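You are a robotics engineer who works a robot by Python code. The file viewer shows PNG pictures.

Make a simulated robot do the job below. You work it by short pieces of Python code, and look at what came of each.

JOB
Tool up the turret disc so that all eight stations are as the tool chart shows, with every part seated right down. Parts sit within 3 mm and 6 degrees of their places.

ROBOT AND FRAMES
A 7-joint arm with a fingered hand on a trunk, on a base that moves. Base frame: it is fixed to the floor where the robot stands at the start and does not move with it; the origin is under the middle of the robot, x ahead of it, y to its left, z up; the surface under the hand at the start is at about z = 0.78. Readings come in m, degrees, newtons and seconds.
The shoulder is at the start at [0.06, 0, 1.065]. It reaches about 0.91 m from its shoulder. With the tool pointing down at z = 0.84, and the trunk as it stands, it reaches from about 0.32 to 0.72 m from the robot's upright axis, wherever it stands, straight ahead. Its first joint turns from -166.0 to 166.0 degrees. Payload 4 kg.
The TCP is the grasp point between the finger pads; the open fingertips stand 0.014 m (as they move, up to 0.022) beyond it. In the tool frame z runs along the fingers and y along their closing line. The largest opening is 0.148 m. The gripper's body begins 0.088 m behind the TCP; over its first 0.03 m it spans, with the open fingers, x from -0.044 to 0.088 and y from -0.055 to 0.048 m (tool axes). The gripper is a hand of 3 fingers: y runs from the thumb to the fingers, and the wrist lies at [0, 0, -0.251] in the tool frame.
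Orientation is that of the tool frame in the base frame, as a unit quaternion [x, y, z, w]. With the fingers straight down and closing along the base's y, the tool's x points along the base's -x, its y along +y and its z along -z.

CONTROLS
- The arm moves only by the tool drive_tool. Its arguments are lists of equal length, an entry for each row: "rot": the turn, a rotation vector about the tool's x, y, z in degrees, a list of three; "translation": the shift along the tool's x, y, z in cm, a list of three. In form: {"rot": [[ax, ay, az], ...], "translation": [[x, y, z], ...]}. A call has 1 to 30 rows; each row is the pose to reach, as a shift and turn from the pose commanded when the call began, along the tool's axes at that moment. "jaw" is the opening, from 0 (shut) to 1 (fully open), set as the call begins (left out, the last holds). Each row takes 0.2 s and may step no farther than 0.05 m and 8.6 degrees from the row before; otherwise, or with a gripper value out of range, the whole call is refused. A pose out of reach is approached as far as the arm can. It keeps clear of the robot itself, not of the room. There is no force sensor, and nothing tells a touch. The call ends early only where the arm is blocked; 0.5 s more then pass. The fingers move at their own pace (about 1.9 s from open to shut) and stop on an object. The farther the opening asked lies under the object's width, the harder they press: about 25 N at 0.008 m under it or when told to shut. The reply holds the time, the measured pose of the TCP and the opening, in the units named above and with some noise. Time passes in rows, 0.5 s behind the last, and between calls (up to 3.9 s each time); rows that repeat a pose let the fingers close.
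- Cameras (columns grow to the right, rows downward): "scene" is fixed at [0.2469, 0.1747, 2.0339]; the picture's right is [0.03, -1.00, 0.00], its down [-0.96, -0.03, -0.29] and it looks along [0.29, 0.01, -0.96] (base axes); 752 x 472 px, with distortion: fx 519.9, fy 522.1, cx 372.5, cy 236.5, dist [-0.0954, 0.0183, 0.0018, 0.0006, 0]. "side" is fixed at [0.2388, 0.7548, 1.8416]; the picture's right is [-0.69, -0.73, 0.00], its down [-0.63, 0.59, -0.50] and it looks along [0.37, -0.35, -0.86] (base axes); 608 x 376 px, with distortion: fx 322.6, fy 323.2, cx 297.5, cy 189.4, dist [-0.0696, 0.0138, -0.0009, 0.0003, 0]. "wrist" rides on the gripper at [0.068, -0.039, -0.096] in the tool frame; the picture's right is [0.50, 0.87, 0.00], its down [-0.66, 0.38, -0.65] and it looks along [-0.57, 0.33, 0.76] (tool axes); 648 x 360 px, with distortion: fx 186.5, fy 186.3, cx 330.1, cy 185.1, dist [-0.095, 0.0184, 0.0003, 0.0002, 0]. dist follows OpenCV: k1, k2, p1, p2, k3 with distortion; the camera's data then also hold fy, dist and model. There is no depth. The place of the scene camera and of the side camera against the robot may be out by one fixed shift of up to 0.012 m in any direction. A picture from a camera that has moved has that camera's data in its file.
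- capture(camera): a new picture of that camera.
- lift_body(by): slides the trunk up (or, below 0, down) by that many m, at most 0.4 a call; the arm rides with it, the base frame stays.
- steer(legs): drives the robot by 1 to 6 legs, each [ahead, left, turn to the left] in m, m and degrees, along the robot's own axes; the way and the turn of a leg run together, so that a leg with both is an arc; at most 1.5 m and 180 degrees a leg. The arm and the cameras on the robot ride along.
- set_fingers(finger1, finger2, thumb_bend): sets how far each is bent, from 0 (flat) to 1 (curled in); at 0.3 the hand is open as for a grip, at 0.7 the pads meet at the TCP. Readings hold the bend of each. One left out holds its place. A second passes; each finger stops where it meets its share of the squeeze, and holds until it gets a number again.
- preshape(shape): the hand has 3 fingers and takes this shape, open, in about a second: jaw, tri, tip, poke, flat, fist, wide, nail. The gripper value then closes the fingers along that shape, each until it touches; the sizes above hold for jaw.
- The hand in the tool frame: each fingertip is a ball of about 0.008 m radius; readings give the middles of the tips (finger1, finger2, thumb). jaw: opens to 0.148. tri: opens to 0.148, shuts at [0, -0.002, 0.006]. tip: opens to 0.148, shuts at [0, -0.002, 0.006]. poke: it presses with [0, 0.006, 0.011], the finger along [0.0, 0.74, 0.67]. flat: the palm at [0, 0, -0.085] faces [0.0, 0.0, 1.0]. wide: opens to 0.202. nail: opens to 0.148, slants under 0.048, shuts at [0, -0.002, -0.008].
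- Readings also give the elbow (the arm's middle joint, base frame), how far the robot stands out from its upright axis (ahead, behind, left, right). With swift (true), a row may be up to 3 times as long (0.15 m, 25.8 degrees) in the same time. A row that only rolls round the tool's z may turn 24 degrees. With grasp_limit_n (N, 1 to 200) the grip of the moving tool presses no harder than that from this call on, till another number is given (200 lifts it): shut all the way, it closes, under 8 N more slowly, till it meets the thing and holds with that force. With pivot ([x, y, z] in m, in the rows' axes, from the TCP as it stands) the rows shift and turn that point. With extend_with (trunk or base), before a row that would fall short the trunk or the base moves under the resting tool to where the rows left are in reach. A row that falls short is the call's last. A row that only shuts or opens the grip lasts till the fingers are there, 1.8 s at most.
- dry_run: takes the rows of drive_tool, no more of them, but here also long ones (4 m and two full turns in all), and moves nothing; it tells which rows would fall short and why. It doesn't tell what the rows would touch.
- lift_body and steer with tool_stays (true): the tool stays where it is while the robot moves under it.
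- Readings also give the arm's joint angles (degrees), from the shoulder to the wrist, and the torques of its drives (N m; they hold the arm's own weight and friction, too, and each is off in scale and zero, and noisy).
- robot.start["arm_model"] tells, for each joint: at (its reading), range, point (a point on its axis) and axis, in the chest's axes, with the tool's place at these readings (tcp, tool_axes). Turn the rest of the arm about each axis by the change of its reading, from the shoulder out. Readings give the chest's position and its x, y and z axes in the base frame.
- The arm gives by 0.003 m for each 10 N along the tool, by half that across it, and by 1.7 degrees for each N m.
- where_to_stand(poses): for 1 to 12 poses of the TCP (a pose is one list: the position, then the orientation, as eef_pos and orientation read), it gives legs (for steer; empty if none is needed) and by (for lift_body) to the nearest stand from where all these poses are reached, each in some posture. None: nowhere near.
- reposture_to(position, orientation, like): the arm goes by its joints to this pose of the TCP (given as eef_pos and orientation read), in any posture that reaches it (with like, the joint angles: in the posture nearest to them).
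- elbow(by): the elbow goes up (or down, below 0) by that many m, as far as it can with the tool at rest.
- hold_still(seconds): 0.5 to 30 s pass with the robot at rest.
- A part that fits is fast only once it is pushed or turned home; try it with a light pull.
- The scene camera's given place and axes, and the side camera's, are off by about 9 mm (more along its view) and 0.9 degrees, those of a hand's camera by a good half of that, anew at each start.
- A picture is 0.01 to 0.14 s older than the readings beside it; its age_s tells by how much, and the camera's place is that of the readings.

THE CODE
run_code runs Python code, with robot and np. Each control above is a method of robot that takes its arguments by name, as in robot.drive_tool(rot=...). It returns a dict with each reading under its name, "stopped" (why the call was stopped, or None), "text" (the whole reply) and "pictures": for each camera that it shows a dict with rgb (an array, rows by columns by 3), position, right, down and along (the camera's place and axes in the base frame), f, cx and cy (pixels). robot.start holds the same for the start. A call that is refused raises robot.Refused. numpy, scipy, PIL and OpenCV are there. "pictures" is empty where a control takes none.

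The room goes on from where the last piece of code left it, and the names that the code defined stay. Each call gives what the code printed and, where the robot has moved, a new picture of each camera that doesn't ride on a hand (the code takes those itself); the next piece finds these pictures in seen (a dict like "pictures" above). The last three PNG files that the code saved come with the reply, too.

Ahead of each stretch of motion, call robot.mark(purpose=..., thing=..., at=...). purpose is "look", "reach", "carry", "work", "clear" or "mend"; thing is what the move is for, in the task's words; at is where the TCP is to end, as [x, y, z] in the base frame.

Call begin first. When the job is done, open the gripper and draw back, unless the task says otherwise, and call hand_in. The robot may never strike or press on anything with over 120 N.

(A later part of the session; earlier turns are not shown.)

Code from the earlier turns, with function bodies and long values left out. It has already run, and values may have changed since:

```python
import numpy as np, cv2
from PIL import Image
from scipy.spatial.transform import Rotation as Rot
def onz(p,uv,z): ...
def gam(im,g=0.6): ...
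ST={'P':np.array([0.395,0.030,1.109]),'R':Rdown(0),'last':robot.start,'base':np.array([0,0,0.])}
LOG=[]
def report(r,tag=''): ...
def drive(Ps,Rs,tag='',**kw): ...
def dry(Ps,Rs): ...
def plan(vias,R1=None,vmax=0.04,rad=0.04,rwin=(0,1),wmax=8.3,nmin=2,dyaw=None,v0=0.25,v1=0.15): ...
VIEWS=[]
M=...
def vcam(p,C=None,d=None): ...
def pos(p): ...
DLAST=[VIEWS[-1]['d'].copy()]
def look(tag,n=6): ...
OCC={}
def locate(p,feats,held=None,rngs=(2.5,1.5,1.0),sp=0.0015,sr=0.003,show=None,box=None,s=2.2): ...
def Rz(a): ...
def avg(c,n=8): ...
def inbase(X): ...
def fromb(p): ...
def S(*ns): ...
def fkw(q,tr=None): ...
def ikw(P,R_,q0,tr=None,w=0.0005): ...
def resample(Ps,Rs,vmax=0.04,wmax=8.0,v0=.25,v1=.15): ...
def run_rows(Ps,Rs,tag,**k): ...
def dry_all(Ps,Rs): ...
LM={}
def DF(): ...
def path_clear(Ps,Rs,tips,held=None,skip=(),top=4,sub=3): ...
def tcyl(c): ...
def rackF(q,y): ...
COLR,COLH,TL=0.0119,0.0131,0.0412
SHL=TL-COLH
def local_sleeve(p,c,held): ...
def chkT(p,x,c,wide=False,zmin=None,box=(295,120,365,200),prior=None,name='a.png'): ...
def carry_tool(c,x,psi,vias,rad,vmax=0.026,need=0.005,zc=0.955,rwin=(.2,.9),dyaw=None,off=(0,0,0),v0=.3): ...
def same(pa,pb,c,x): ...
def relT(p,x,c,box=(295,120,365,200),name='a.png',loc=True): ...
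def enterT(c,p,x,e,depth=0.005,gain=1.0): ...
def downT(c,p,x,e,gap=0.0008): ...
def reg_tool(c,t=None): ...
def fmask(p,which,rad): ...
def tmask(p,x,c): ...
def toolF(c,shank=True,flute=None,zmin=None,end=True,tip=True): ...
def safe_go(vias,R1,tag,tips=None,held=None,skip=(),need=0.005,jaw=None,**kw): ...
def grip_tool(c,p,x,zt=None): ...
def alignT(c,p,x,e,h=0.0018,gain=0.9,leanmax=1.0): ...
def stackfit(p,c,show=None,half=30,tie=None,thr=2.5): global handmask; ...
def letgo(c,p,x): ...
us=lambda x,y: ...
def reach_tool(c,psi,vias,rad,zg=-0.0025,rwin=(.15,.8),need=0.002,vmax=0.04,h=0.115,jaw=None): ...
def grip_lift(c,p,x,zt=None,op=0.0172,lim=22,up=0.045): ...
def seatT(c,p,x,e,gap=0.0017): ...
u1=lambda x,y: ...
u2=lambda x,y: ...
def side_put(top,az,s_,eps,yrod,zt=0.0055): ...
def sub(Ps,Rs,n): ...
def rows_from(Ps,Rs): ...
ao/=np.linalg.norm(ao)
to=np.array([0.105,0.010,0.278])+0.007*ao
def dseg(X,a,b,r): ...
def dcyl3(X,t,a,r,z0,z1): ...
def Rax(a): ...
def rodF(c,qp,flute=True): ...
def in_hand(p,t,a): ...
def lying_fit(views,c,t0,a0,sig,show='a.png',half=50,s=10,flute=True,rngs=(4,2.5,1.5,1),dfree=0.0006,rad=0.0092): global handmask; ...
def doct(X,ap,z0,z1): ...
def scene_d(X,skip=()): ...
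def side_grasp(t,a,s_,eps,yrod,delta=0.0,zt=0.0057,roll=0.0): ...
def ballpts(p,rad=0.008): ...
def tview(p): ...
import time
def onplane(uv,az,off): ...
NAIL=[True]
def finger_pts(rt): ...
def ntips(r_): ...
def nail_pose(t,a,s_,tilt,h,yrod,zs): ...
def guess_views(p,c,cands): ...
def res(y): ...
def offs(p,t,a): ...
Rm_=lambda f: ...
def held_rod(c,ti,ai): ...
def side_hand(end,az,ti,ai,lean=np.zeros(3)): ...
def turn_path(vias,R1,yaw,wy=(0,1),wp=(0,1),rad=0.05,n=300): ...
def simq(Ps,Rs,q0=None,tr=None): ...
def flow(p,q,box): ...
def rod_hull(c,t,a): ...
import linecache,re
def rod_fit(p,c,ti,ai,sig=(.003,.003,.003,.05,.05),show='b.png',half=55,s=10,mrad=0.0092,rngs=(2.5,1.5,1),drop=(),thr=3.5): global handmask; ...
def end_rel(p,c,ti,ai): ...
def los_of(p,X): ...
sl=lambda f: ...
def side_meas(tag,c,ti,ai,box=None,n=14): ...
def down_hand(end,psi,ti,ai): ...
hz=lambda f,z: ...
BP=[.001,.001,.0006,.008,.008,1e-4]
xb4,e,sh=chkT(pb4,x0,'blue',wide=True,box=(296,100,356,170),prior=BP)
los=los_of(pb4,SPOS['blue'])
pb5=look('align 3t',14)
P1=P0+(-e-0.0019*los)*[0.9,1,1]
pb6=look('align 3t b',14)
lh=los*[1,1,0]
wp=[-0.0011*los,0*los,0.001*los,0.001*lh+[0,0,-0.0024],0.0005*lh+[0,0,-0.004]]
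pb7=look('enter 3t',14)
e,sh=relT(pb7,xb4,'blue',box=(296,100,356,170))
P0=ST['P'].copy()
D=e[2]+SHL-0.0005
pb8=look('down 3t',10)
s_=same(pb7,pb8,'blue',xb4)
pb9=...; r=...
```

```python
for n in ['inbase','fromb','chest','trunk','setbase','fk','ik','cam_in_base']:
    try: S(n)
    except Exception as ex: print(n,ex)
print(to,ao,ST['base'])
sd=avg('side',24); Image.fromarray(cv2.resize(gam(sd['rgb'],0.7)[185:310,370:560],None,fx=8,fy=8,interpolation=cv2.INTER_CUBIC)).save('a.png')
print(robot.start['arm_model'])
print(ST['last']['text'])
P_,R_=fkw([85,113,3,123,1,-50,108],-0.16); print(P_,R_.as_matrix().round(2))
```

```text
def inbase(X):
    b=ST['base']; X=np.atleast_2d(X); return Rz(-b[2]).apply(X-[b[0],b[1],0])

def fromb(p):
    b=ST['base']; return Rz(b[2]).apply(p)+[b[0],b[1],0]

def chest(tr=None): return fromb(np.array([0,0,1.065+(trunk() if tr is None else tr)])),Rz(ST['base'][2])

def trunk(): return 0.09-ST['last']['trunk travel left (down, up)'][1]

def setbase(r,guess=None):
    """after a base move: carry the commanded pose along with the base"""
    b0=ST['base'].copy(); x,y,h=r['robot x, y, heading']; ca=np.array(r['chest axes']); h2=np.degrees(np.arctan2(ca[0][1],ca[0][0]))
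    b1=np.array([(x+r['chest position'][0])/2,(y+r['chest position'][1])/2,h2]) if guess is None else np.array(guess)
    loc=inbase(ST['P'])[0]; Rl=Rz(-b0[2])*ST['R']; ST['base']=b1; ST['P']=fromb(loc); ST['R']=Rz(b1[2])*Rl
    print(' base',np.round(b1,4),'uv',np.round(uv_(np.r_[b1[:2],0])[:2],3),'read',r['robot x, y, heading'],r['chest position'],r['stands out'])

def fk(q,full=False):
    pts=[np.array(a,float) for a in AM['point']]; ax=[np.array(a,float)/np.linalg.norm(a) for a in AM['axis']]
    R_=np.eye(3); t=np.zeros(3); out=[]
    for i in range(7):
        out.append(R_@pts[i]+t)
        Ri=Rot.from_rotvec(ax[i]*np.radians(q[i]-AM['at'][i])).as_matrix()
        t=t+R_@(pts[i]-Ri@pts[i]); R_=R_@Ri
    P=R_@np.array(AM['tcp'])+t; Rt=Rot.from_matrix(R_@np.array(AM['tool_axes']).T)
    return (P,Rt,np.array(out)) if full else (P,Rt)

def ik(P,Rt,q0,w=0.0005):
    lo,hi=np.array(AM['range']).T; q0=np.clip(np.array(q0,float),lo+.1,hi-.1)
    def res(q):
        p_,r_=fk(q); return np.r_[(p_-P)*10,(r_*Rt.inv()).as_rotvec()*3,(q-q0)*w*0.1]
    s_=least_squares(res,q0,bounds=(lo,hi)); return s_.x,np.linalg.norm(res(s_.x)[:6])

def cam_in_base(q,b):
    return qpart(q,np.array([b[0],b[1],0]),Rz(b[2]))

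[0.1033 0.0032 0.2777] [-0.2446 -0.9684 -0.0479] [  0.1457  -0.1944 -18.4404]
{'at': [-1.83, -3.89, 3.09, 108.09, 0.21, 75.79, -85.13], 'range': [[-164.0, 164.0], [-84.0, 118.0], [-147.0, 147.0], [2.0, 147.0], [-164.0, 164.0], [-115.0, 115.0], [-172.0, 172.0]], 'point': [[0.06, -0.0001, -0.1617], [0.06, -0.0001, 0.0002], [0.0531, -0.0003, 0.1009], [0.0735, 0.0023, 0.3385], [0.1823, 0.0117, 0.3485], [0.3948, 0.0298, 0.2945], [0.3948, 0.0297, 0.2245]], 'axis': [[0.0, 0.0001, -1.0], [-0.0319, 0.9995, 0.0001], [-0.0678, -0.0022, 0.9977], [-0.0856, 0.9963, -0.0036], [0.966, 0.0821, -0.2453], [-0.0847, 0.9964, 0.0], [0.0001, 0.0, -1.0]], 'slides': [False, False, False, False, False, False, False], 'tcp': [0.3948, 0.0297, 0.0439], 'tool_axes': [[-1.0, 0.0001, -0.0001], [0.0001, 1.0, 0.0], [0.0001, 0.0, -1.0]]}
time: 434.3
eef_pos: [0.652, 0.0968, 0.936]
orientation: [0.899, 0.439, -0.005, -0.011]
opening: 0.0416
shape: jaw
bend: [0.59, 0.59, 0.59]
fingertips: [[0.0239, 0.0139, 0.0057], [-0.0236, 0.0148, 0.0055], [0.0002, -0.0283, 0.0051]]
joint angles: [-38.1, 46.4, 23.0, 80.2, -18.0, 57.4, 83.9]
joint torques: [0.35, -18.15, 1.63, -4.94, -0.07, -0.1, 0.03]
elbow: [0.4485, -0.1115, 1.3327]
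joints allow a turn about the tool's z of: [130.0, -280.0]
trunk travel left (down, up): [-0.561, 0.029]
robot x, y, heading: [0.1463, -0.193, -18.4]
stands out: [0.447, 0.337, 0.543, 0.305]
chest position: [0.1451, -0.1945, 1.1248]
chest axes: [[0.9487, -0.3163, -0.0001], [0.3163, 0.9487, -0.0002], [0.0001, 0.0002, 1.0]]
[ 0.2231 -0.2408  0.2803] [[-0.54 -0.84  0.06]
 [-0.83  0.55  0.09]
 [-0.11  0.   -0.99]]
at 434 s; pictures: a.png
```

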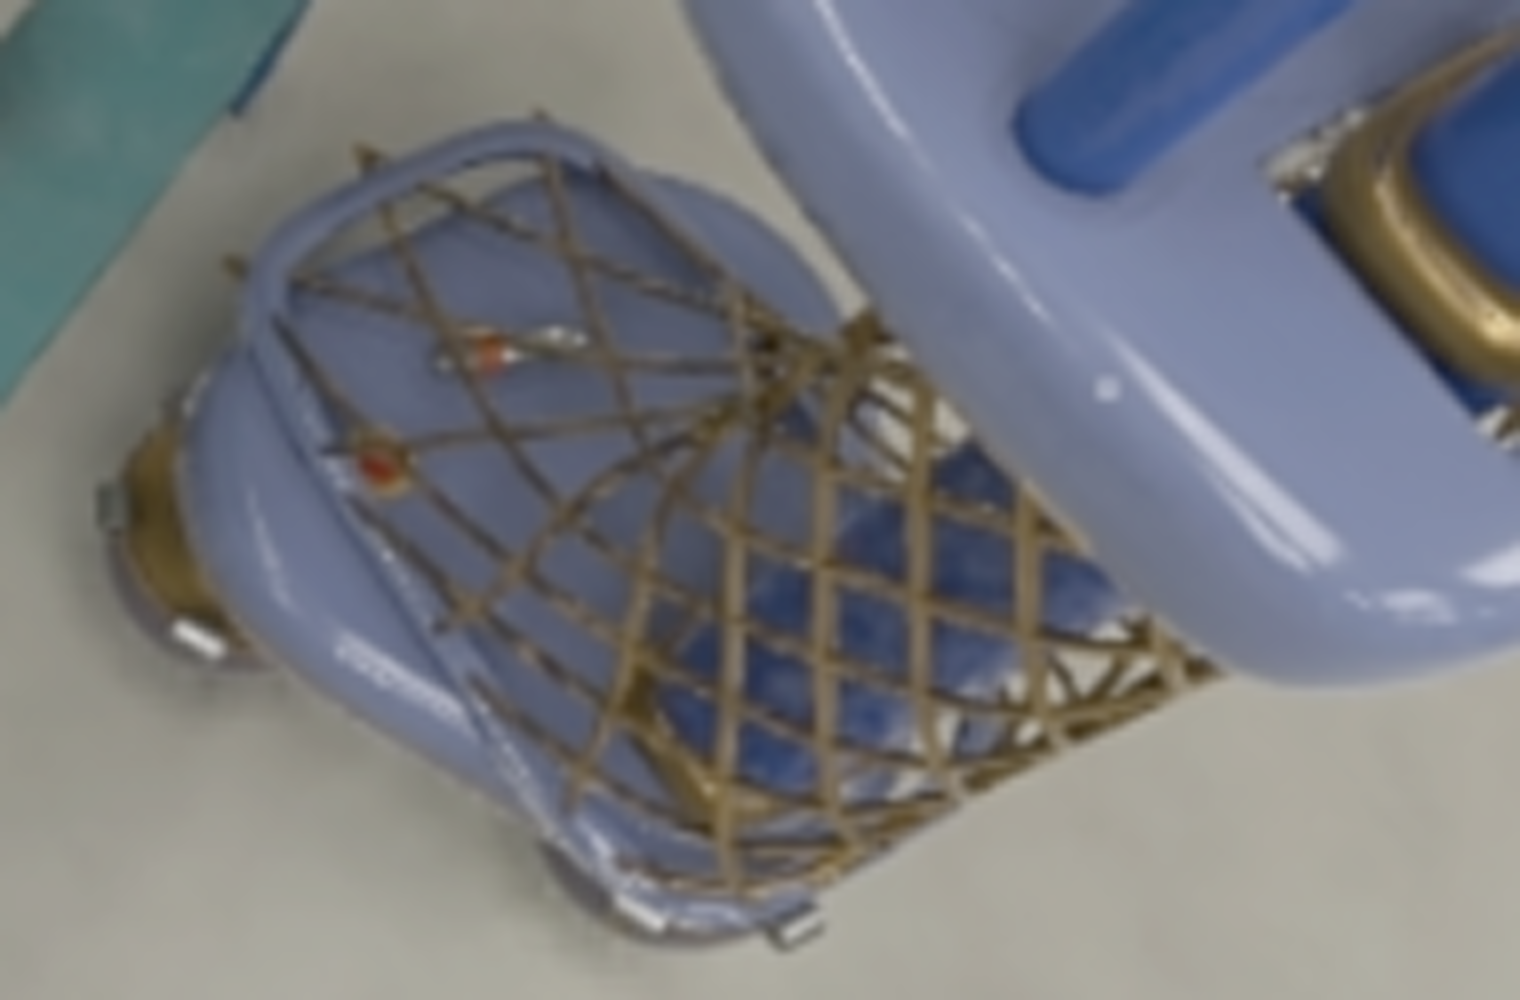

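```python
for i,l in enumerate(LOG):
    r=l['r']
    if r['eef_pos'][2]<0.72 or any(LOG[j]['r']['eef_pos'][2]<0.72 for j in (max(i-1,0),min(i+1,len(LOG)-1))):
        print('%-22s'%l['tag'],r['time'],r['eef_pos'],np.round(l['R'].apply([0,0,1]),2),r['joint angles'],r['trunk travel left (down, up)'],r['robot x, y, heading'],r['stopped'])
print([(i,v['tag']) for i,v in enumerate(VIEWS) if v['cmdP'][2]<0.75])
tw,aw=fromb(to),Rz(ST['base'][2]).apply(ao)
Pn,Rn=nail_pose(tw,aw,0.027,2.5,0.003,-0.009,0.266)
print(Pn,inbase(Pn)); print(dry([Pn],[Rn]))
print(robot.where_to_stand(poses=[list(map(float,Pn))+list(map(float,Rn.as_quat()))])['text'])
```

```text
backed off             138.4 [0.1786, 0.0668, 0.9616] [ 0.12  0.83 -0.55] [39.7, 48.9, -27.7, 83.8, -128.4, -104.8, 116.0] [-0.501, 0.089] [-0.2533, 0.2674, 6.9] None
over deck              143.8 [-0.1318, 0.4133, 0.4008] [ 0.45  0.01 -0.89] [-92.5, 111.3, 4.7, 104.1, 49.0, -43.2, -32.1] [-0.501, 0.089] [-0.2528, 0.2674, 6.9] None
shape                  145.3 [-0.1321, 0.4135, 0.4005] [ 0.45  0.01 -0.89] [-92.6, 111.2, 4.8, 104.0, 49.3, -43.1, -32.2] [-0.501, 0.089] [-0.2528, 0.2674, 6.9] None
line up                146.2 [-0.1405, 0.4136, 0.3954] [ 0.46  0.01 -0.89] [-94.0, 112.0, 5.8, 102.6, 51.4, -43.3, -33.4] [-0.501, 0.089] [-0.2528, 0.2674, 6.9] None
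trunk                  148.0 [-0.1407, 0.4127, 0.2968] [ 0.46  0.01 -0.89] [-94.1, 112.4, 5.7, 102.2, 51.4, -43.1, -33.4] [-0.401, 0.189] [-0.2528, 0.2674, 6.9] None
grip                   149.2 [-0.1398, 0.4119, 0.296] [ 0.46  0.01 -0.89] [-94.1, 112.5, 5.7, 102.0, 51.5, -42.9, -33.4] [-0.401, 0.189] [-0.2528, 0.2674, 6.9] None
trunk                  150.2 [-0.1412, 0.4134, 0.3248] [ 0.46  0.01 -0.89] [-93.8, 112.5, 5.8, 102.2, 50.8, -43.5, -33.1] [-0.431, 0.159] [-0.2528, 0.2674, 6.9] None
trunk                  151.7 [-0.1404, 0.412, 0.3949] [ 0.46  0.01 -0.89] [-93.9, 112.4, 5.8, 102.1, 51.6, -43.1, -33.8] [-0.501, 0.089] [-0.2528, 0.2674, 6.9] None
over 1                 158.2 [0.4238, 0.1803, 0.9565] [ 0.86  0.1  -0.49] [39.5, 33.2, 19.4, 115.1, -31.6, -26.2, 97.2] [-0.501, 0.089] [-0.2528, 0.2674, 6.9] None
[(68, 'over deck'), (69, 'pre deck'), (70, 'held deck'), (71, 'lifted deck')]
[ 0.2228 -0.2416  0.269 ] [[ 0.088  -0.0204  0.269 ]]
would fall short: row 1 (row 1: joint 2, 7 at its end (1 is at the shoulder); short by 0.184 m and 37.0 degrees; no clear posture reaches the last pose from here; it does with the base 0.0 m ahead and 0.3 to the left and the trunk moved by -0.15; with extend_with the robot looks for a place from which the rows are in reach)
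fingertips at the last pose, as now bent (base frame): [[0.189, -0.254, 0.264], [0.216, -0.213, 0.265], [0.238, -0.257, 0.265]]
legs: [[-0.225, 0.0, 0.0]]
by: -0.2
at 434 s; pictures: scene, side
```

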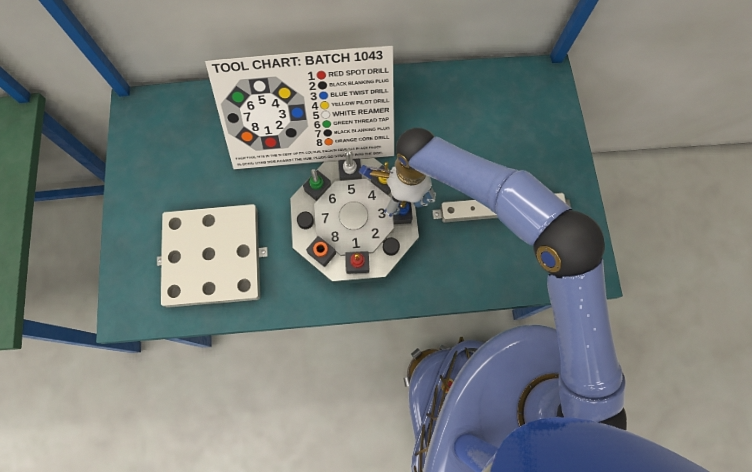

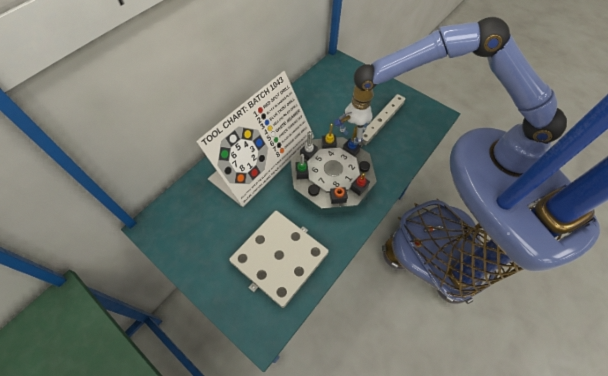

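```python
for h in (0.10,0.06,0.045,0.035,0.028,0.022,0.016,0.010):
    Pn,Rn=nail_pose(tw,aw,0.027,2.5,h,-0.009,0.266)
    t=dry([Pn],[Rn]).split('\n')[0]; w=robot.where_to_stand(poses=[list(map(float,Pn))+list(map(float,Rn.as_quat()))])
    print(h,t[t.find(';',t.find('short by'))+2:][:170],'|',w['legs'],w['by'])
ims=[cv2.resize(gam(VIEWS[i]['rgb'],0.7),None,fx=1.25,fy=1.25,interpolation=cv2.INTER_CUBIC) for i in (68,69,70,71)]
Image.fromarray(np.vstack([np.hstack(ims[:2]),np.hstack(ims[2:])])).save('a.png')
```

```text
0.1 the last pose is in reach with the trunk moved by -0.1 m; with extend_with the robot looks for a place from which the rows are in reach) | [] -0.1
0.06 the last pose is in reach with the trunk moved by -0.15 m; with extend_with the robot looks for a place from which the rows are in reach) | [] -0.2
0.045 the last pose is in reach with the trunk moved by -0.2 m; with extend_with the robot looks for a place from which the rows are in reach) | [] -0.2
0.035 the last pose is in reach with the trunk moved by -0.2 m; with extend_with the robot looks for a place from which the rows are in reach) | [] -0.2
0.028 the last pose is in reach with the trunk moved by -0.2 m; with extend_with the robot looks for a place from which the rows are in reach) | [] -0.2
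0.022 the last pose is in reach with the trunk moved by -0.2 m; with extend_with the robot looks for a place from which the rows are in reach) | [] -0.2
0.016 the last pose is in reach with the trunk moved by -0.2 m; with extend_with the robot looks for a place from which the rows are in reach) | [] -0.2
0.01 no clear posture reaches the last pose from here; it does with the base 0.0 m ahead and 0.3 to the left and the trunk moved by -0.15; with extend_with the robot looks for | [[-0.15, 0.15, 0.0]] -0.2
at 434 s; pictures: scene, side, a.png
```

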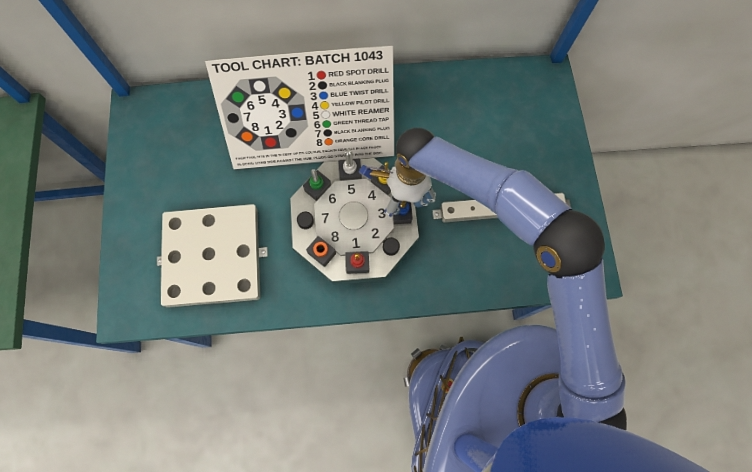

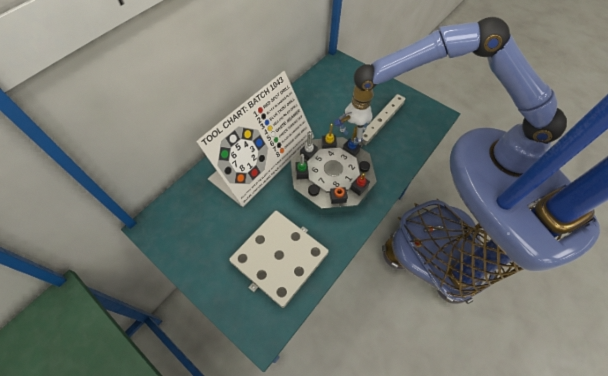

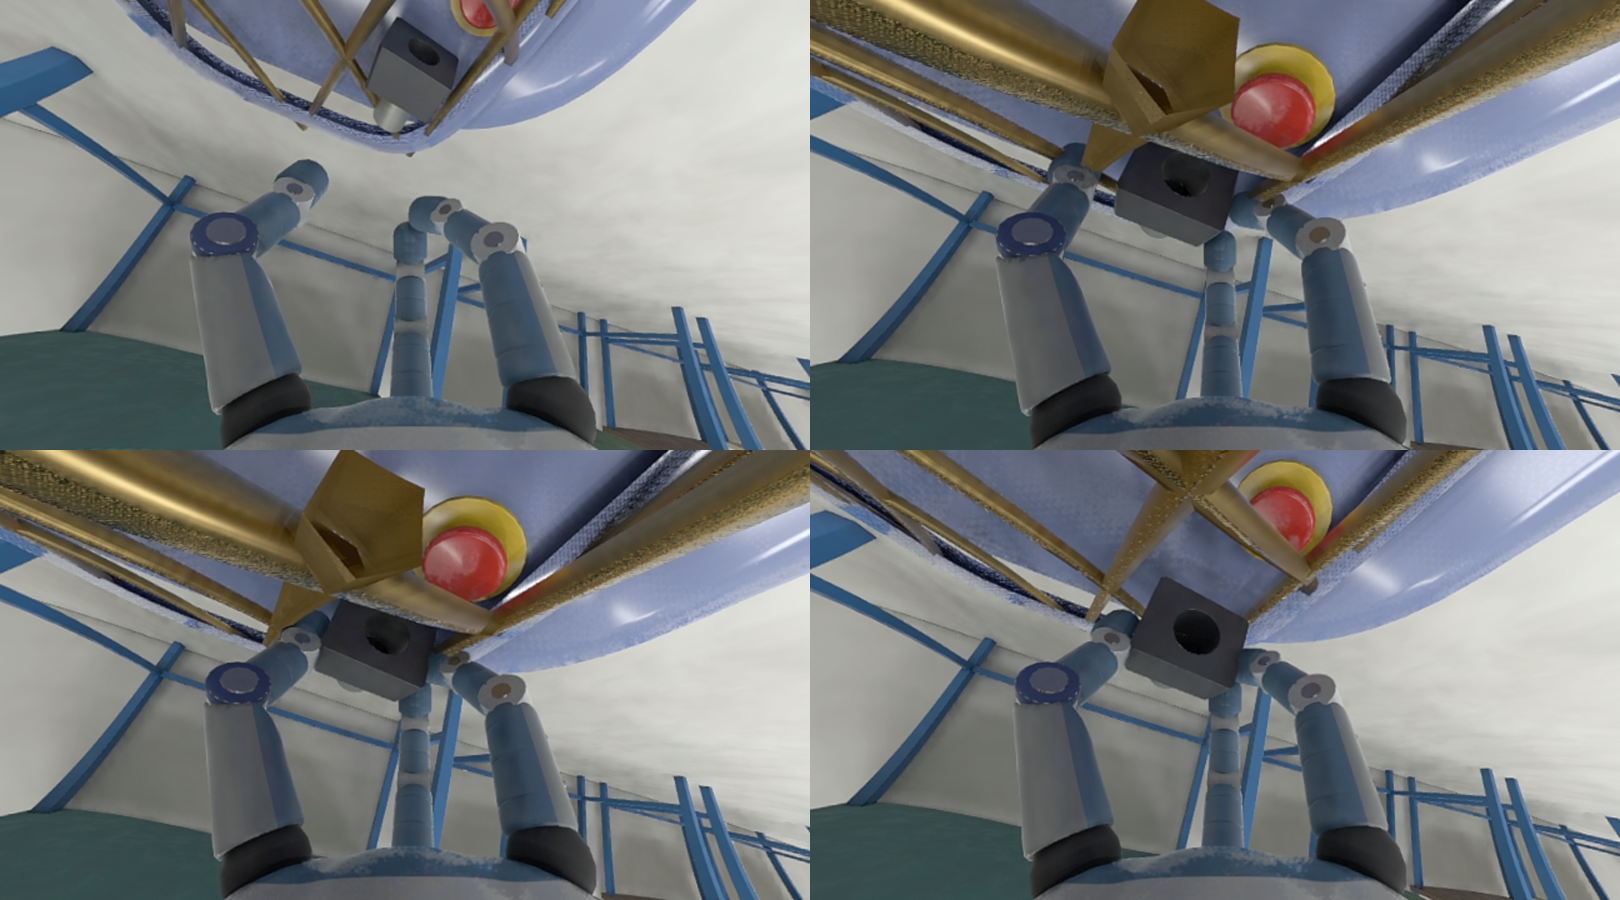

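```python
def okpose(P_,R_):
    w=robot.where_to_stand(poses=[list(map(float,P_))+list(map(float,R_.as_quat()))]); return w['legs']==[] or w['legs'] is None and False, w['by']
t0_=time.time()
Pn,Rn=nail_pose(tw,aw,0.027,0,0.003,-0.009,0.266)
for dx,dy in ((0,0),(0.03,0),(0,-0.04)):
    lo,hi=0.272,0.286
    for i in range(5):
        m=(lo+hi)/2; P_=Pn+Rz(ST['base'][2]).apply([dx,dy,0]); P_[2]=m
        ok,by=okpose(P_,Rn)
        if ok: hi=m
        else: lo=m
    print(dx,dy,round(lo,4),round(hi,4),round(time.time()-t0_))
print(ST['last']['fingertips'])
```

```text
0 0 0.279 0.2794 2
0.03 0 0.2786 0.279 4
0 -0.04 0.2786 0.279 6
[[0.0239, 0.0139, 0.0057], [-0.0236, 0.0148, 0.0055], [0.0002, -0.0283, 0.0051]]
at 434 s; pictures: scene, side
```

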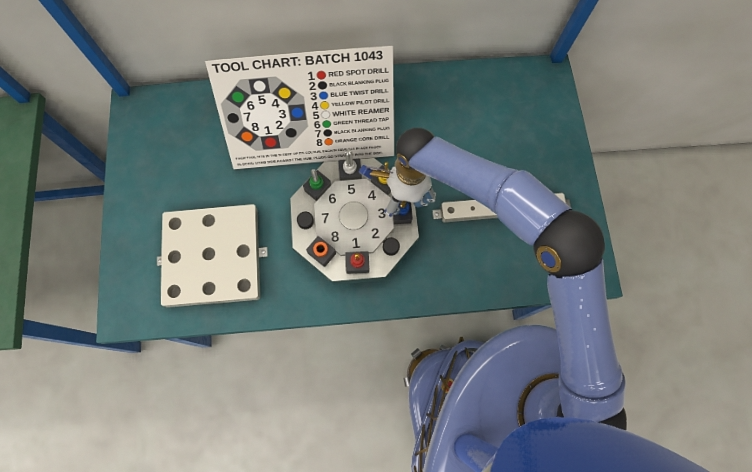

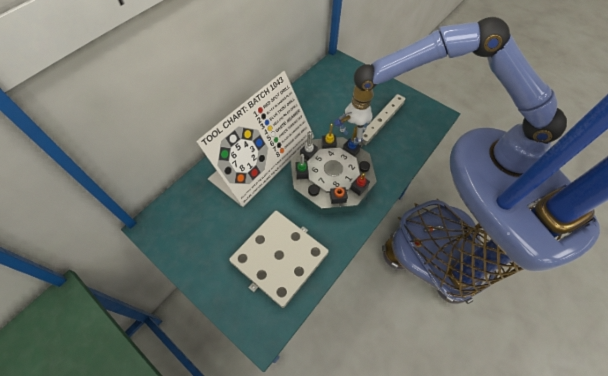

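```python
ZD=0.265
Pn,Rn=nail_pose(tw,aw,0.027,2.5,0.003,-0.009,ZD)
for tr in (-0.14,-0.16,-0.18,-0.20,-0.22):
    q,er=ikw(Pn,Rn,[85,113,3,123,1,-50,108],tr); q2,er2=ikw(Pn+[0,0,0.06],Rn,q,tr); print(tr,q.round(0),round(er,4),q2.round(0))
DT=-0.24
Phov=Pn+[0,0,0.06-DT]
B=lambda x,y,z: fromb(np.array([x,y,z]))
P0=ST['P'].copy(); hb=inbase(Phov)[0]; print(inbase(P0),hb)
vias=[P0+[0,0,0.095],B(.50,-.08,1.03),B(.13,-.49,0.93),B(.10,-.40,0.60),Phov]
xa=ST['R'].apply([1,0,0]); xb_=Rn.apply([1,0,0]); yaw=(np.degrees(np.arctan2(xb_[1],xb_[0])-np.arctan2(xa[1],xa[0]))+360)%360-360; print(yaw)
Ps,Rs=plan(vias,Rn,vmax=0.046,rad=[0.03,0.25,0.16,0.15],rwin=(.05,.70),dyaw=yaw,v0=.2)
print(len(Ps),dry_all(Ps,Rs)); Q=simq(Ps,Rs); print(np.c_[Q,inbase(np.array(Ps))*100][::4].round(0))
keep=ST['P']; d0=pb9['d'][:3]; ST['P']=keep+d0
path_clear([a+d0 for a in Ps],Rs,ST['last']['fingertips'],top=5); ST['P']=keep
```

```text
-0.14 [ 71. 118.   2. 117.   1. -53. 121.] 0.0 [ 71. 111.   3. 129.   1. -58. 121.]
-0.16 [ 83. 116.   4. 121.   3. -55. 107.] 0.0 [ 84. 110.   4. 133.   4. -61. 108.]
-0.18 [ 84. 114.   4. 125.   3. -57. 107.] 0.0 [ 84. 108.   4. 137.   4. -62. 108.]
-0.2 [ 84. 112.   4. 129.   3. -59. 108.] 0.0 [ 84. 105.   5. 141.   4. -64. 108.]
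-0.22 [ 84. 110.   4. 133.   4. -61. 108.] 0.0 [ 84. 103.   5. 145.   4. -66. 108.]
[[0.3872 0.4418 0.9368]] [ 0.088  -0.0204  0.568 ]
-175.49463771413886
42 would fall short: row 28, 29, 30 (row 28: the arm would meet the robot's body; short by 0.025 m and 0.0 degrees; no clear posture reaches the last pose from here; it does with the base 0.071 m ahead and 0.071 to the left; it does with the tool turned by [15.0, 3.0, 0.0] degrees about the base axes; with extend_with the robot looks for a place from which the rows are in reach)
[[-38.  46.  23.  79. -18.  59.  83.  39.  44.  95.]
 [-29.  30.  22.  90. -11.  63.  85.  41.  35. 103.]
 [-12.  18.  14. 107.  -4.  56.  87.  45.  17. 103.]
 [  3.  15.   2. 113.   0.  53.  86.  45.  -1. 102.]
 [ 19.  15. -10. 118.   4.  49.  84.  39. -18. 100.]
 [ 37.  21. -21. 117.  11.  46.  79.  28. -32.  97.]
 [ 58.  37. -25. 104.  22.  46.  78.  16. -44.  91.]
 [ 69.  58. -18. 102.  37.  28.  81.  11. -44.  74.]
 [ 88.  73.   4. 113.  36.  -5.  71.  10. -32.  61.]
 [103.  91.  12. 132.  18. -42.  78.   9. -14.  58.]
 [106. 108.   7. 137.   8. -63.  83.   9.  -3.  57.]]
Traceback (most recent call last):
  File "code198", line 9, in scene_d
    D=_scene_d3(X,skip)
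  File "code165", line 3, in scene_d
    D=_scene_d2(X,skip)
  File "code118", line 3, in scene_d
    D=_sd(X,skip); Y=np.c_[X@U,X@V,X[:,2]]
  File "code105", line 18, in scene_d
    for k in BP: D['B%d'%k]=dbox(Rz(-BP[k][1]).apply(X-BP[k][0]),[-.027,-.022,-.034],[.027,.022,0])
                                     ~~^^^
TypeError: list indices must be integers or slices, not float
at 434 s; pictures: scene, side
```

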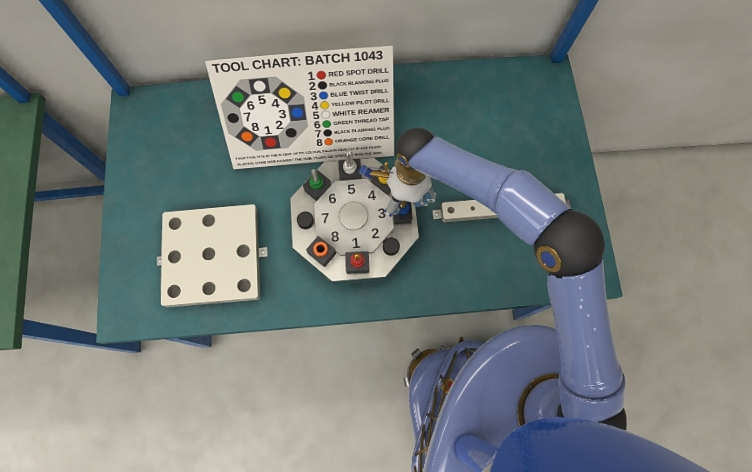

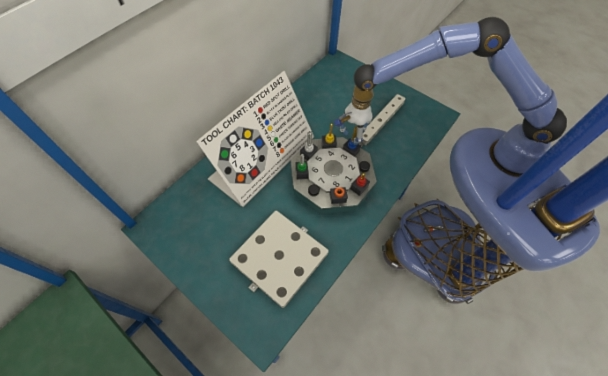

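```python
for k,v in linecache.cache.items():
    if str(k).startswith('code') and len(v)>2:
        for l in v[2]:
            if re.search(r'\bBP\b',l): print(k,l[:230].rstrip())
print({k:np.round(np.array(v[0]).mean(0),4) for k,v in OCC.items() if k[0]=='B'}); print({k:np.round(v[0].mean(0),4) for k,v in LM.items() if k.endswith('r')})
```

```text
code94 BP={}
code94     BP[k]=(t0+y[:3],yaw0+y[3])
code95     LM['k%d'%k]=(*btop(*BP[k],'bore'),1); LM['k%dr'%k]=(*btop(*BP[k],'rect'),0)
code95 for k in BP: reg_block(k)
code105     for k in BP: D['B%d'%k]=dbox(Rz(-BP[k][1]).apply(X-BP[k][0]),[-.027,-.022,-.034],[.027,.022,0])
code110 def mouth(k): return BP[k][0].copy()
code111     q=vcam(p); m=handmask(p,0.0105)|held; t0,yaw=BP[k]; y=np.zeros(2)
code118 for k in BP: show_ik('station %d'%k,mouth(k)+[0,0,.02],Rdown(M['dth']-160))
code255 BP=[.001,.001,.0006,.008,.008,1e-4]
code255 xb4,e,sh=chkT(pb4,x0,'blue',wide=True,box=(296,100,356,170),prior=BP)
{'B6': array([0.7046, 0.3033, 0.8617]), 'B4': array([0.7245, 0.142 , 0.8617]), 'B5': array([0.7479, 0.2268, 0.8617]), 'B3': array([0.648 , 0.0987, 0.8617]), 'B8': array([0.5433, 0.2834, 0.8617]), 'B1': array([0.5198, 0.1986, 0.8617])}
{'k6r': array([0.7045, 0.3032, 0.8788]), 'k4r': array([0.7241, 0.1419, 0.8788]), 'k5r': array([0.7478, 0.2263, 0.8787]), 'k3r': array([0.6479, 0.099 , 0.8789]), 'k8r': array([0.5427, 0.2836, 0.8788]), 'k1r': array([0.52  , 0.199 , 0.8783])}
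at 434 s; pictures: none, as the robot has not moved
```

```python
BPRI=BP; BP={}
for k in (1,3,4,5,6,8):
    c_=LM['k%dr'%k][0].mean(0); v=c_[:2]-[M['dx'],M['dy']]; BP[k]=(c_,np.degrees(np.arctan2(v[1],v[0]))+90)
    X=Rz(-BP[k][1]).apply(LM['k%dr'%k][0]-c_); print(k,np.abs(X).max(0).round(4),end='; ')
print()
for zh in (0.50,0.51,0.52,0.53):
    Phov=Pn*[1,1,0]+[0,0,zh]
    vias=[P0+[0,0,0.095],B(.50,-.08,1.03),B(.13,-.49,0.93),B(.10,-.40,zh+0.02),Phov]
    Ps,Rs=plan(vias,Rn,vmax=0.046,rad=[0.03,0.25,0.16,0.17],rwin=(.05,.70),dyaw=yaw,v0=.2)
    print(zh,len(Ps),dry_all(Ps,Rs)[:200])
zh=0.505; Phov=Pn*[1,1,0]+[0,0,zh]
vias=[P0+[0,0,0.095],B(.50,-.08,1.03),B(.13,-.49,0.93),B(.10,-.40,zh+0.02),Phov]
Ps,Rs=plan(vias,Rn,vmax=0.046,rad=[0.03,0.25,0.16,0.17],rwin=(.05,.70),dyaw=yaw,v0=.2)
Q=simq(Ps,Rs); print(np.c_[Q,inbase(np.array(Ps))*100][::3].round(0))
keep=ST['P']; d0=pb9['d'][:3]; ST['P']=keep+d0
try: path_clear([a+d0 for a in Ps],Rs,ST['last']['fingertips'],top=5)
finally: ST['P']=keep
print(np.round((np.array(Ps[:5])-P0)*1000,1))
```

```text
1 [0.0275 0.0227 0.    ]; 3 [0.0272 0.0223 0.    ]; 4 [0.0269 0.022  0.    ]; 5 [0.0269 0.0219 0.    ]; 6 [0.027 0.022 0.   ]; 8 [0.0272 0.0222 0.    ]; 
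0.5 44 every row is in reach
0.51 43 every row is in reach
0.52 43 every row is in reach
0.53 43 every row is in reach
[[-38.  45.  24.  80. -18.  59.  83.  39.  44.  95.]
 [-33.  35.  24.  83. -14.  66.  83.  40.  40. 103.]
 [-20.  23.  19. 101.  -7.  58.  86.  43.  26. 103.]
 [ -8.  17.  11. 109.  -3.  55.  85.  45.  13. 103.]
 [  4.  15.   2. 113.   0.  53.  84.  45.  -1. 102.]
 [ 16.  14.  -7. 117.   3.  50.  82.  41. -14. 101.]
 [ 29.  17. -16. 118.   7.  47.  78.  34. -26.  99.]
 [ 44.  24. -22. 114.  13.  46.  74.  25. -36.  96.]
 [ 59.  38. -24. 104.  21.  45.  74.  16. -44.  90.]
 [ 67.  55. -21. 101.  34.  33.  79.  12. -45.  78.]
 [ 75.  72. -11.  97.  41.  18.  76.  11. -42.  64.]
 [ 88.  84.   4. 103.  36.  -6.  70.  10. -32.  55.]
 [101.  96.  11. 116.  22. -32.  74.   9. -19.  52.]
 [106. 109.   9. 123.  11. -51.  78.   9.  -7.  51.]
 [108. 116.   6. 124.   7. -59.  80.   9.  -2.  50.]]
  clear mm [('tblue', np.float64(9.8), 'row 0', 'hand'), ('tyellow', np.float64(26.5), 'row 0', 'hand'), ('sblue', np.float64(40.3), 'row 0', 'hand'), ('B3', np.float64(49.8), 'row 0', 'hand'), ('syellow', np.float64(58.4), 'row 0', 'hand')]
[[ -1.8  -3.8  15.7]
 [ -1.2  -2.5  42.8]
 [ -0.8  -5.2  81.1]
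 [ -5.1 -47.   94.8]
 [-10.1 -92.7  94.7]]
at 434 s; pictures: scene, side
```

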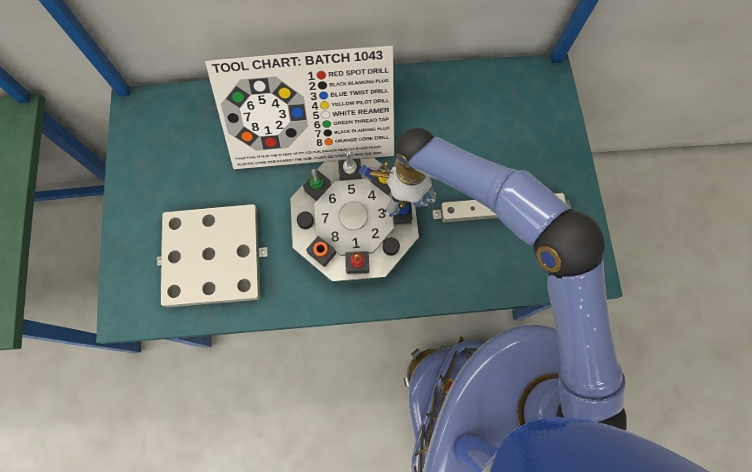

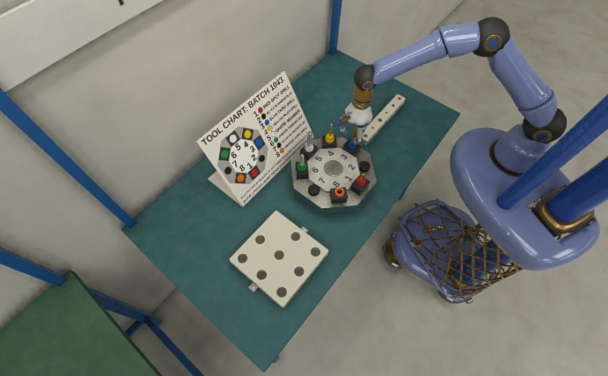

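```python
ST['P']=LOG[-1]['P'].copy(); print(ST['P'],P0)
zh=0.515; Phov=Pn*[1,1,0]+[0,0,zh]
vias=[P0+[0,0,0.095],B(.50,-.08,1.03),B(.13,-.48,0.93),B(.10,-.39,zh+0.02),Phov]
Ps,Rs=plan(vias,Rn,vmax=0.046,rad=[0.03,0.25,0.16,0.17],rwin=(.05,.70),dyaw=yaw,v0=.2)
print(len(Ps),dry_all(Ps,Rs),np.round((np.array(Ps[:4])-P0)*1000,1).tolist())
n1=29
Pa,Ra=resample(Ps[:n1],Rs[:n1],vmax=0.047,wmax=8.3,v0=.6,v1=.45); print(len(Pa),inbase(Pa[-1]))
if len(Pa)>30: Pa,Ra=resample(Ps[:n1-1],Rs[:n1-1],vmax=0.048,wmax=8.3,v0=.6,v1=.45); n1-=1; print(len(Pa))
keep=ST['P'].copy(); d0=pb9['d'][:3]; ST['P']=keep+d0
try: c_=path_clear([a+d0 for a in Pa],Ra,ST['last']['fingertips'],top=4)
finally: ST['P']=keep
assert c_>0.006 and dry_all(Pa,Ra).startswith('every')
robot.mark(purpose='mend',thing='orange core drill on the base deck',at=list(map(float,Pn)))
r=run_rows(Pa,Ra,'right side'); rest_rows=(Ps[n1:],Rs[n1:])
r=robot.preshape(shape='nail'); report(r,'nail'); NAIL[0]=True
DLAST[0]=np.zeros(6); po0=look('right side',8)
Image.fromarray(cv2.resize(gam(po0['rgb'],0.7),None,fx=2.2,fy=2.2,interpolation=cv2.INTER_CUBIC)).save('a.png')
```

```text
[0.6528 0.1022 0.9368] [0.6528 0.1022 0.9368]
43 every row is in reach [[0.0, 0.0, 14.9], [0.0, 0.0, 41.4], [-0.4, -3.3, 79.1], [-4.8, -43.4, 94.8]]
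28 [[ 0.1158 -0.437   0.7419]]
  clear mm [('tblue', np.float64(9.6), 'row 1', 'hand'), ('tyellow', np.float64(25.1), 'row 0', 'hand'), ('sblue', np.float64(46.9), 'row 0', 'hand'), ('B3', np.float64(56.1), 'row 0', 'hand')]
right side t 440.4 pos [ 0.1052 -0.643   0.7425] err mm [-12.2   2.6   0.6] deg [-0.2   0.05 -0.92] open 0.0395 stopped None
   q [69.5, 58.5, -19.2, 102.9, 39.4, 27.9, 78.5] tq [0.73, -17.16, -2.37, -2.3, 0.02, -0.09, 0.02] trunk [-0.561, 0.029]
nail t 441.3 pos [ 0.1055 -0.6431  0.7427] err mm [-11.9   2.5   0.8] deg [-0.2   0.05 -0.92] open 0.1399 stopped None
   q [69.6, 58.4, -19.1, 103.1, 39.5, 27.8, 78.4] tq [0.39, -17.35, -2.59, -2.56, -0.07, -0.05, 0.05] trunk [-0.561, 0.029]
at 441 s; pictures: scene, side, a.png
```

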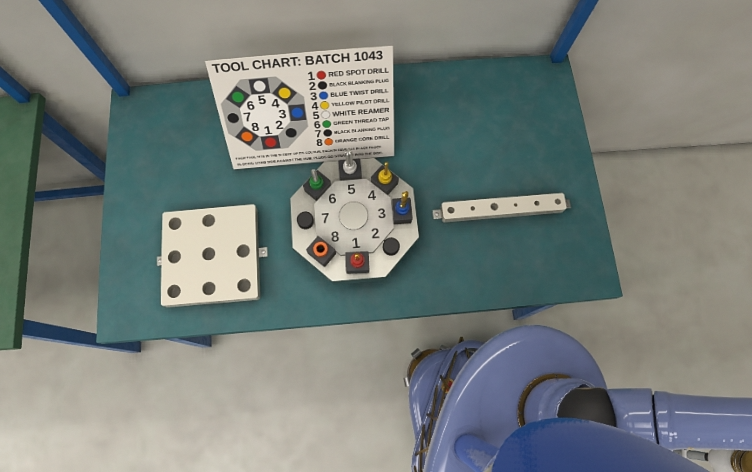

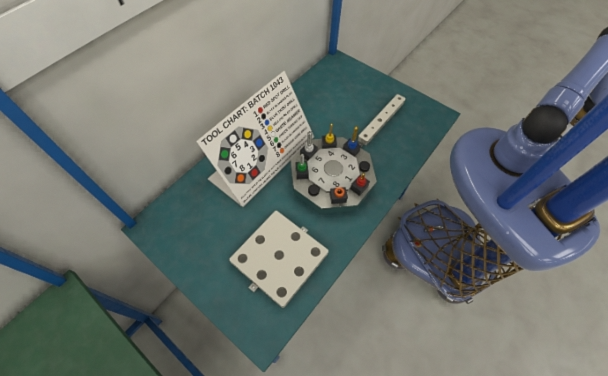

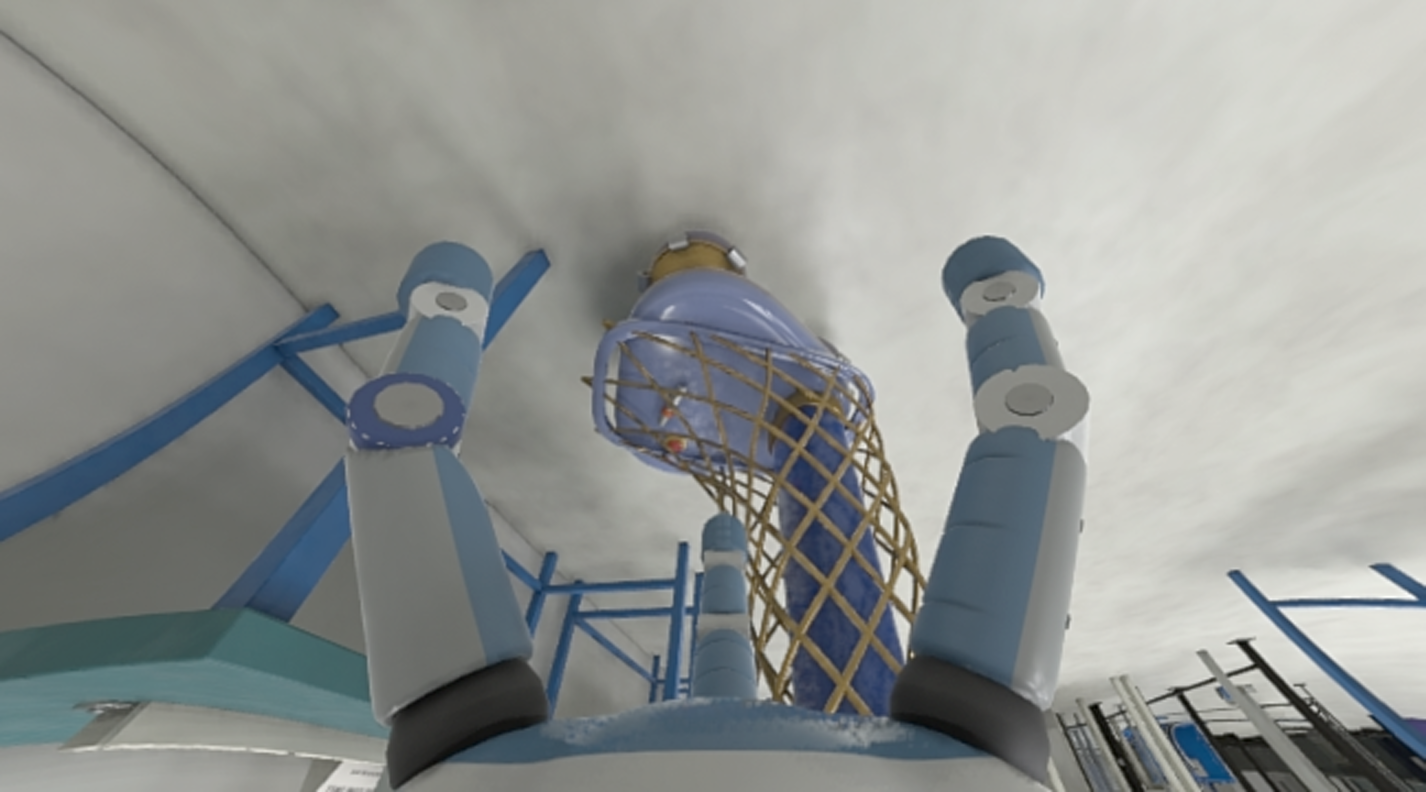

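```python
Pb,Rb=resample(*rest_rows,vmax=0.04,wmax=8,v0=.35,v1=.15); print(len(Pb),dry_all(Pb,Rb))
r=run_rows(Pb,Rb,'above deck',jaw=0.044/0.148); print(r['fingertips'],r['elbow'],r['stands out'])
po1=look('above deck',10)
Image.fromarray(cv2.resize(gam(po1['rgb'],0.7),None,fx=2.4,fy=2.4,interpolation=cv2.INTER_CUBIC)).save('a.png')
```

```text
16 every row is in reach
above deck t 445.0 pos [ 0.2172 -0.2413  0.5169] err mm [-5.6  0.3  1.9] deg [ 0.06  0.06 -0.92] open 0.0458 stopped None
   q [114.0, 115.3, 5.5, 127.0, 6.4, -60.3, 75.7] tq [0.23, -9.25, 0.38, 4.94, -0.04, 0.04, -0.02] trunk [-0.561, 0.029]
[[0.0261, 0.0154, -0.0084], [-0.0259, 0.0148, -0.0083], [-0.0007, -0.03, -0.0078]] [0.0088, -0.4287, 0.9508] [0.261, 0.337, 0.328, 0.345]
at 445 s; pictures: scene, side, a.png
```

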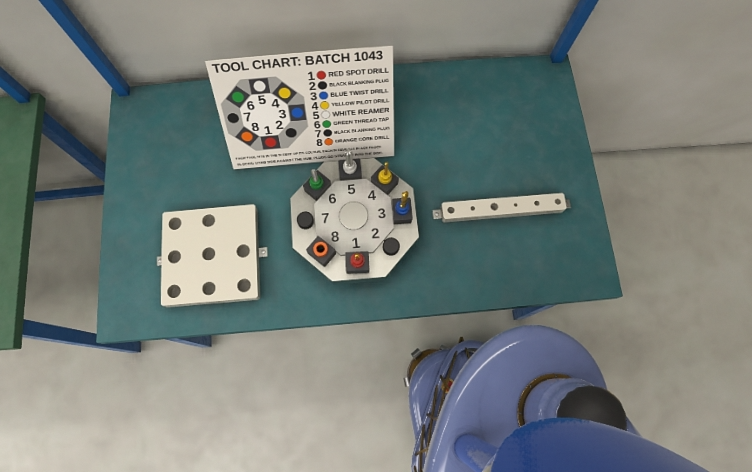

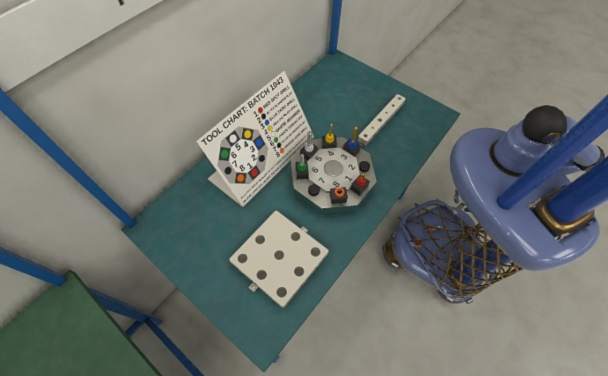

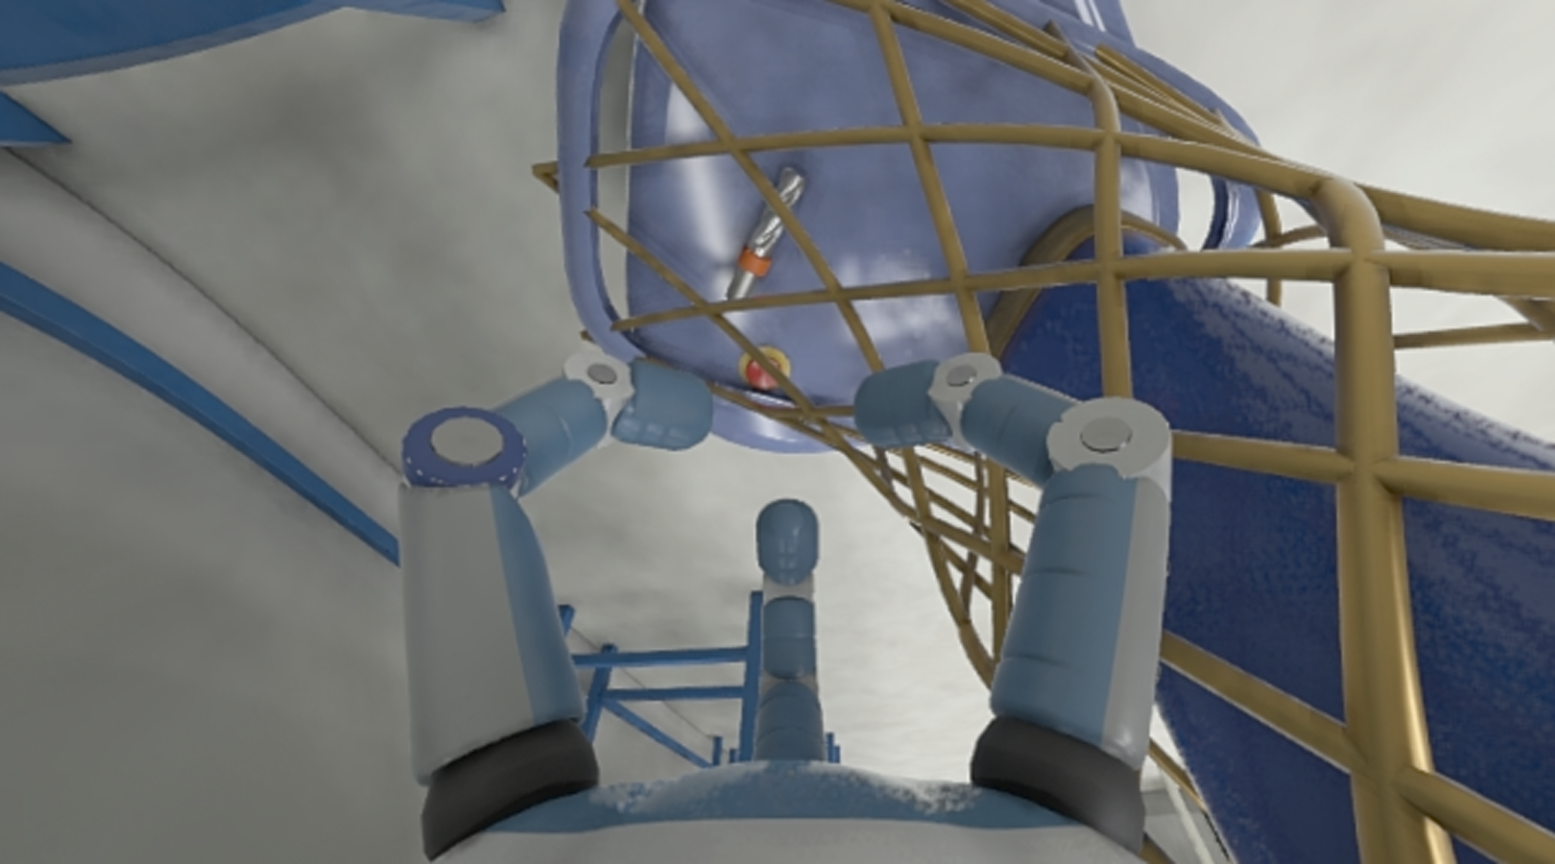

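```python
def d_read(r=None):
    r=r or ST['last']; return np.r_[np.array(r['eef_pos'])-ST['P'],(Rot.from_quat(r['orientation'])*ST['R'].inv()).as_rotvec()]
po1['d']=d_read(); DLAST[0]=po1['d'].copy()
q=vcam(po1); c0=onz(q,[(755/2.4-.3,262/2.4-.3)],ZD+0.0119)[0]; tp=onz(q,[(794/2.4-.3,174/2.4-.3)],ZD+0.009)[0]
a0=(tp-c0)/np.linalg.norm(tp-c0); print(np.linalg.norm(tp-c0),inbase(c0))
tO,aO=lying_fit([po1],'orange',c0+a0*COLH/2,a0,[.004,.004,.001,.05,.004],show='a.png',half=36,s=14)
print(inbase(tO),Rz(-ST['base'][2]).apply(aO),in_hand(po1,tO,aO))
Pn,Rn=nail_pose(tO,aO,0.026,2.5,0.003,-0.0085,ZD)
lo,hi=0.255,0.285
for i in range(6):
    m=(lo+hi)/2; ok,by=okpose(Pn*[1,1,0]+[0,0,m],Rn)
    if ok: hi=m
    else: lo=m
print('lowest',lo,hi,Pn, (Pn-pos(po1)[0])*1000,np.degrees((Rn*pos(po1)[1].inv()).as_rotvec()))
```

```text
0.0667908703965648 [[0.1014 0.0212 0.2769]]
 y [  1.95   0.31   0.02 -31.72  -0.12] 
 sd [0.22 0.37 0.95 5.68 4.  ] med 0.23
  {(0, 'ct_n'): (6, -0.21), (0, 'ct_f'): (8, 0.07), (0, 'cs0'): (5, -0.07), (0, 'cs1'): (4, 0.03), (0, 't1'): (11, -0.05), (0, 'end'): (1, -0.52), (0, 'f0'): (11, 0.14), (0, 'f1'): (9, -0.42), (0, 'tip'): (5, -0.04)}
 collar top [ 0.2192 -0.2407  0.2766] az -128.8 slope -2.5
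[[0.1018 0.0157 0.2766]] [-0.2289 -0.9725 -0.0435] (array([-0.0307, -0.0091,  0.2418]), array([ 0.9995, -0.0323, -0.0004]))
lowest 0.27234375 0.2728125 [ 0.2265 -0.2291  0.268 ] [   9.3498   12.2057 -248.9   ] [-0.0555 -0.0603  1.8487]
at 445 s; pictures: scene, side, a.png
```

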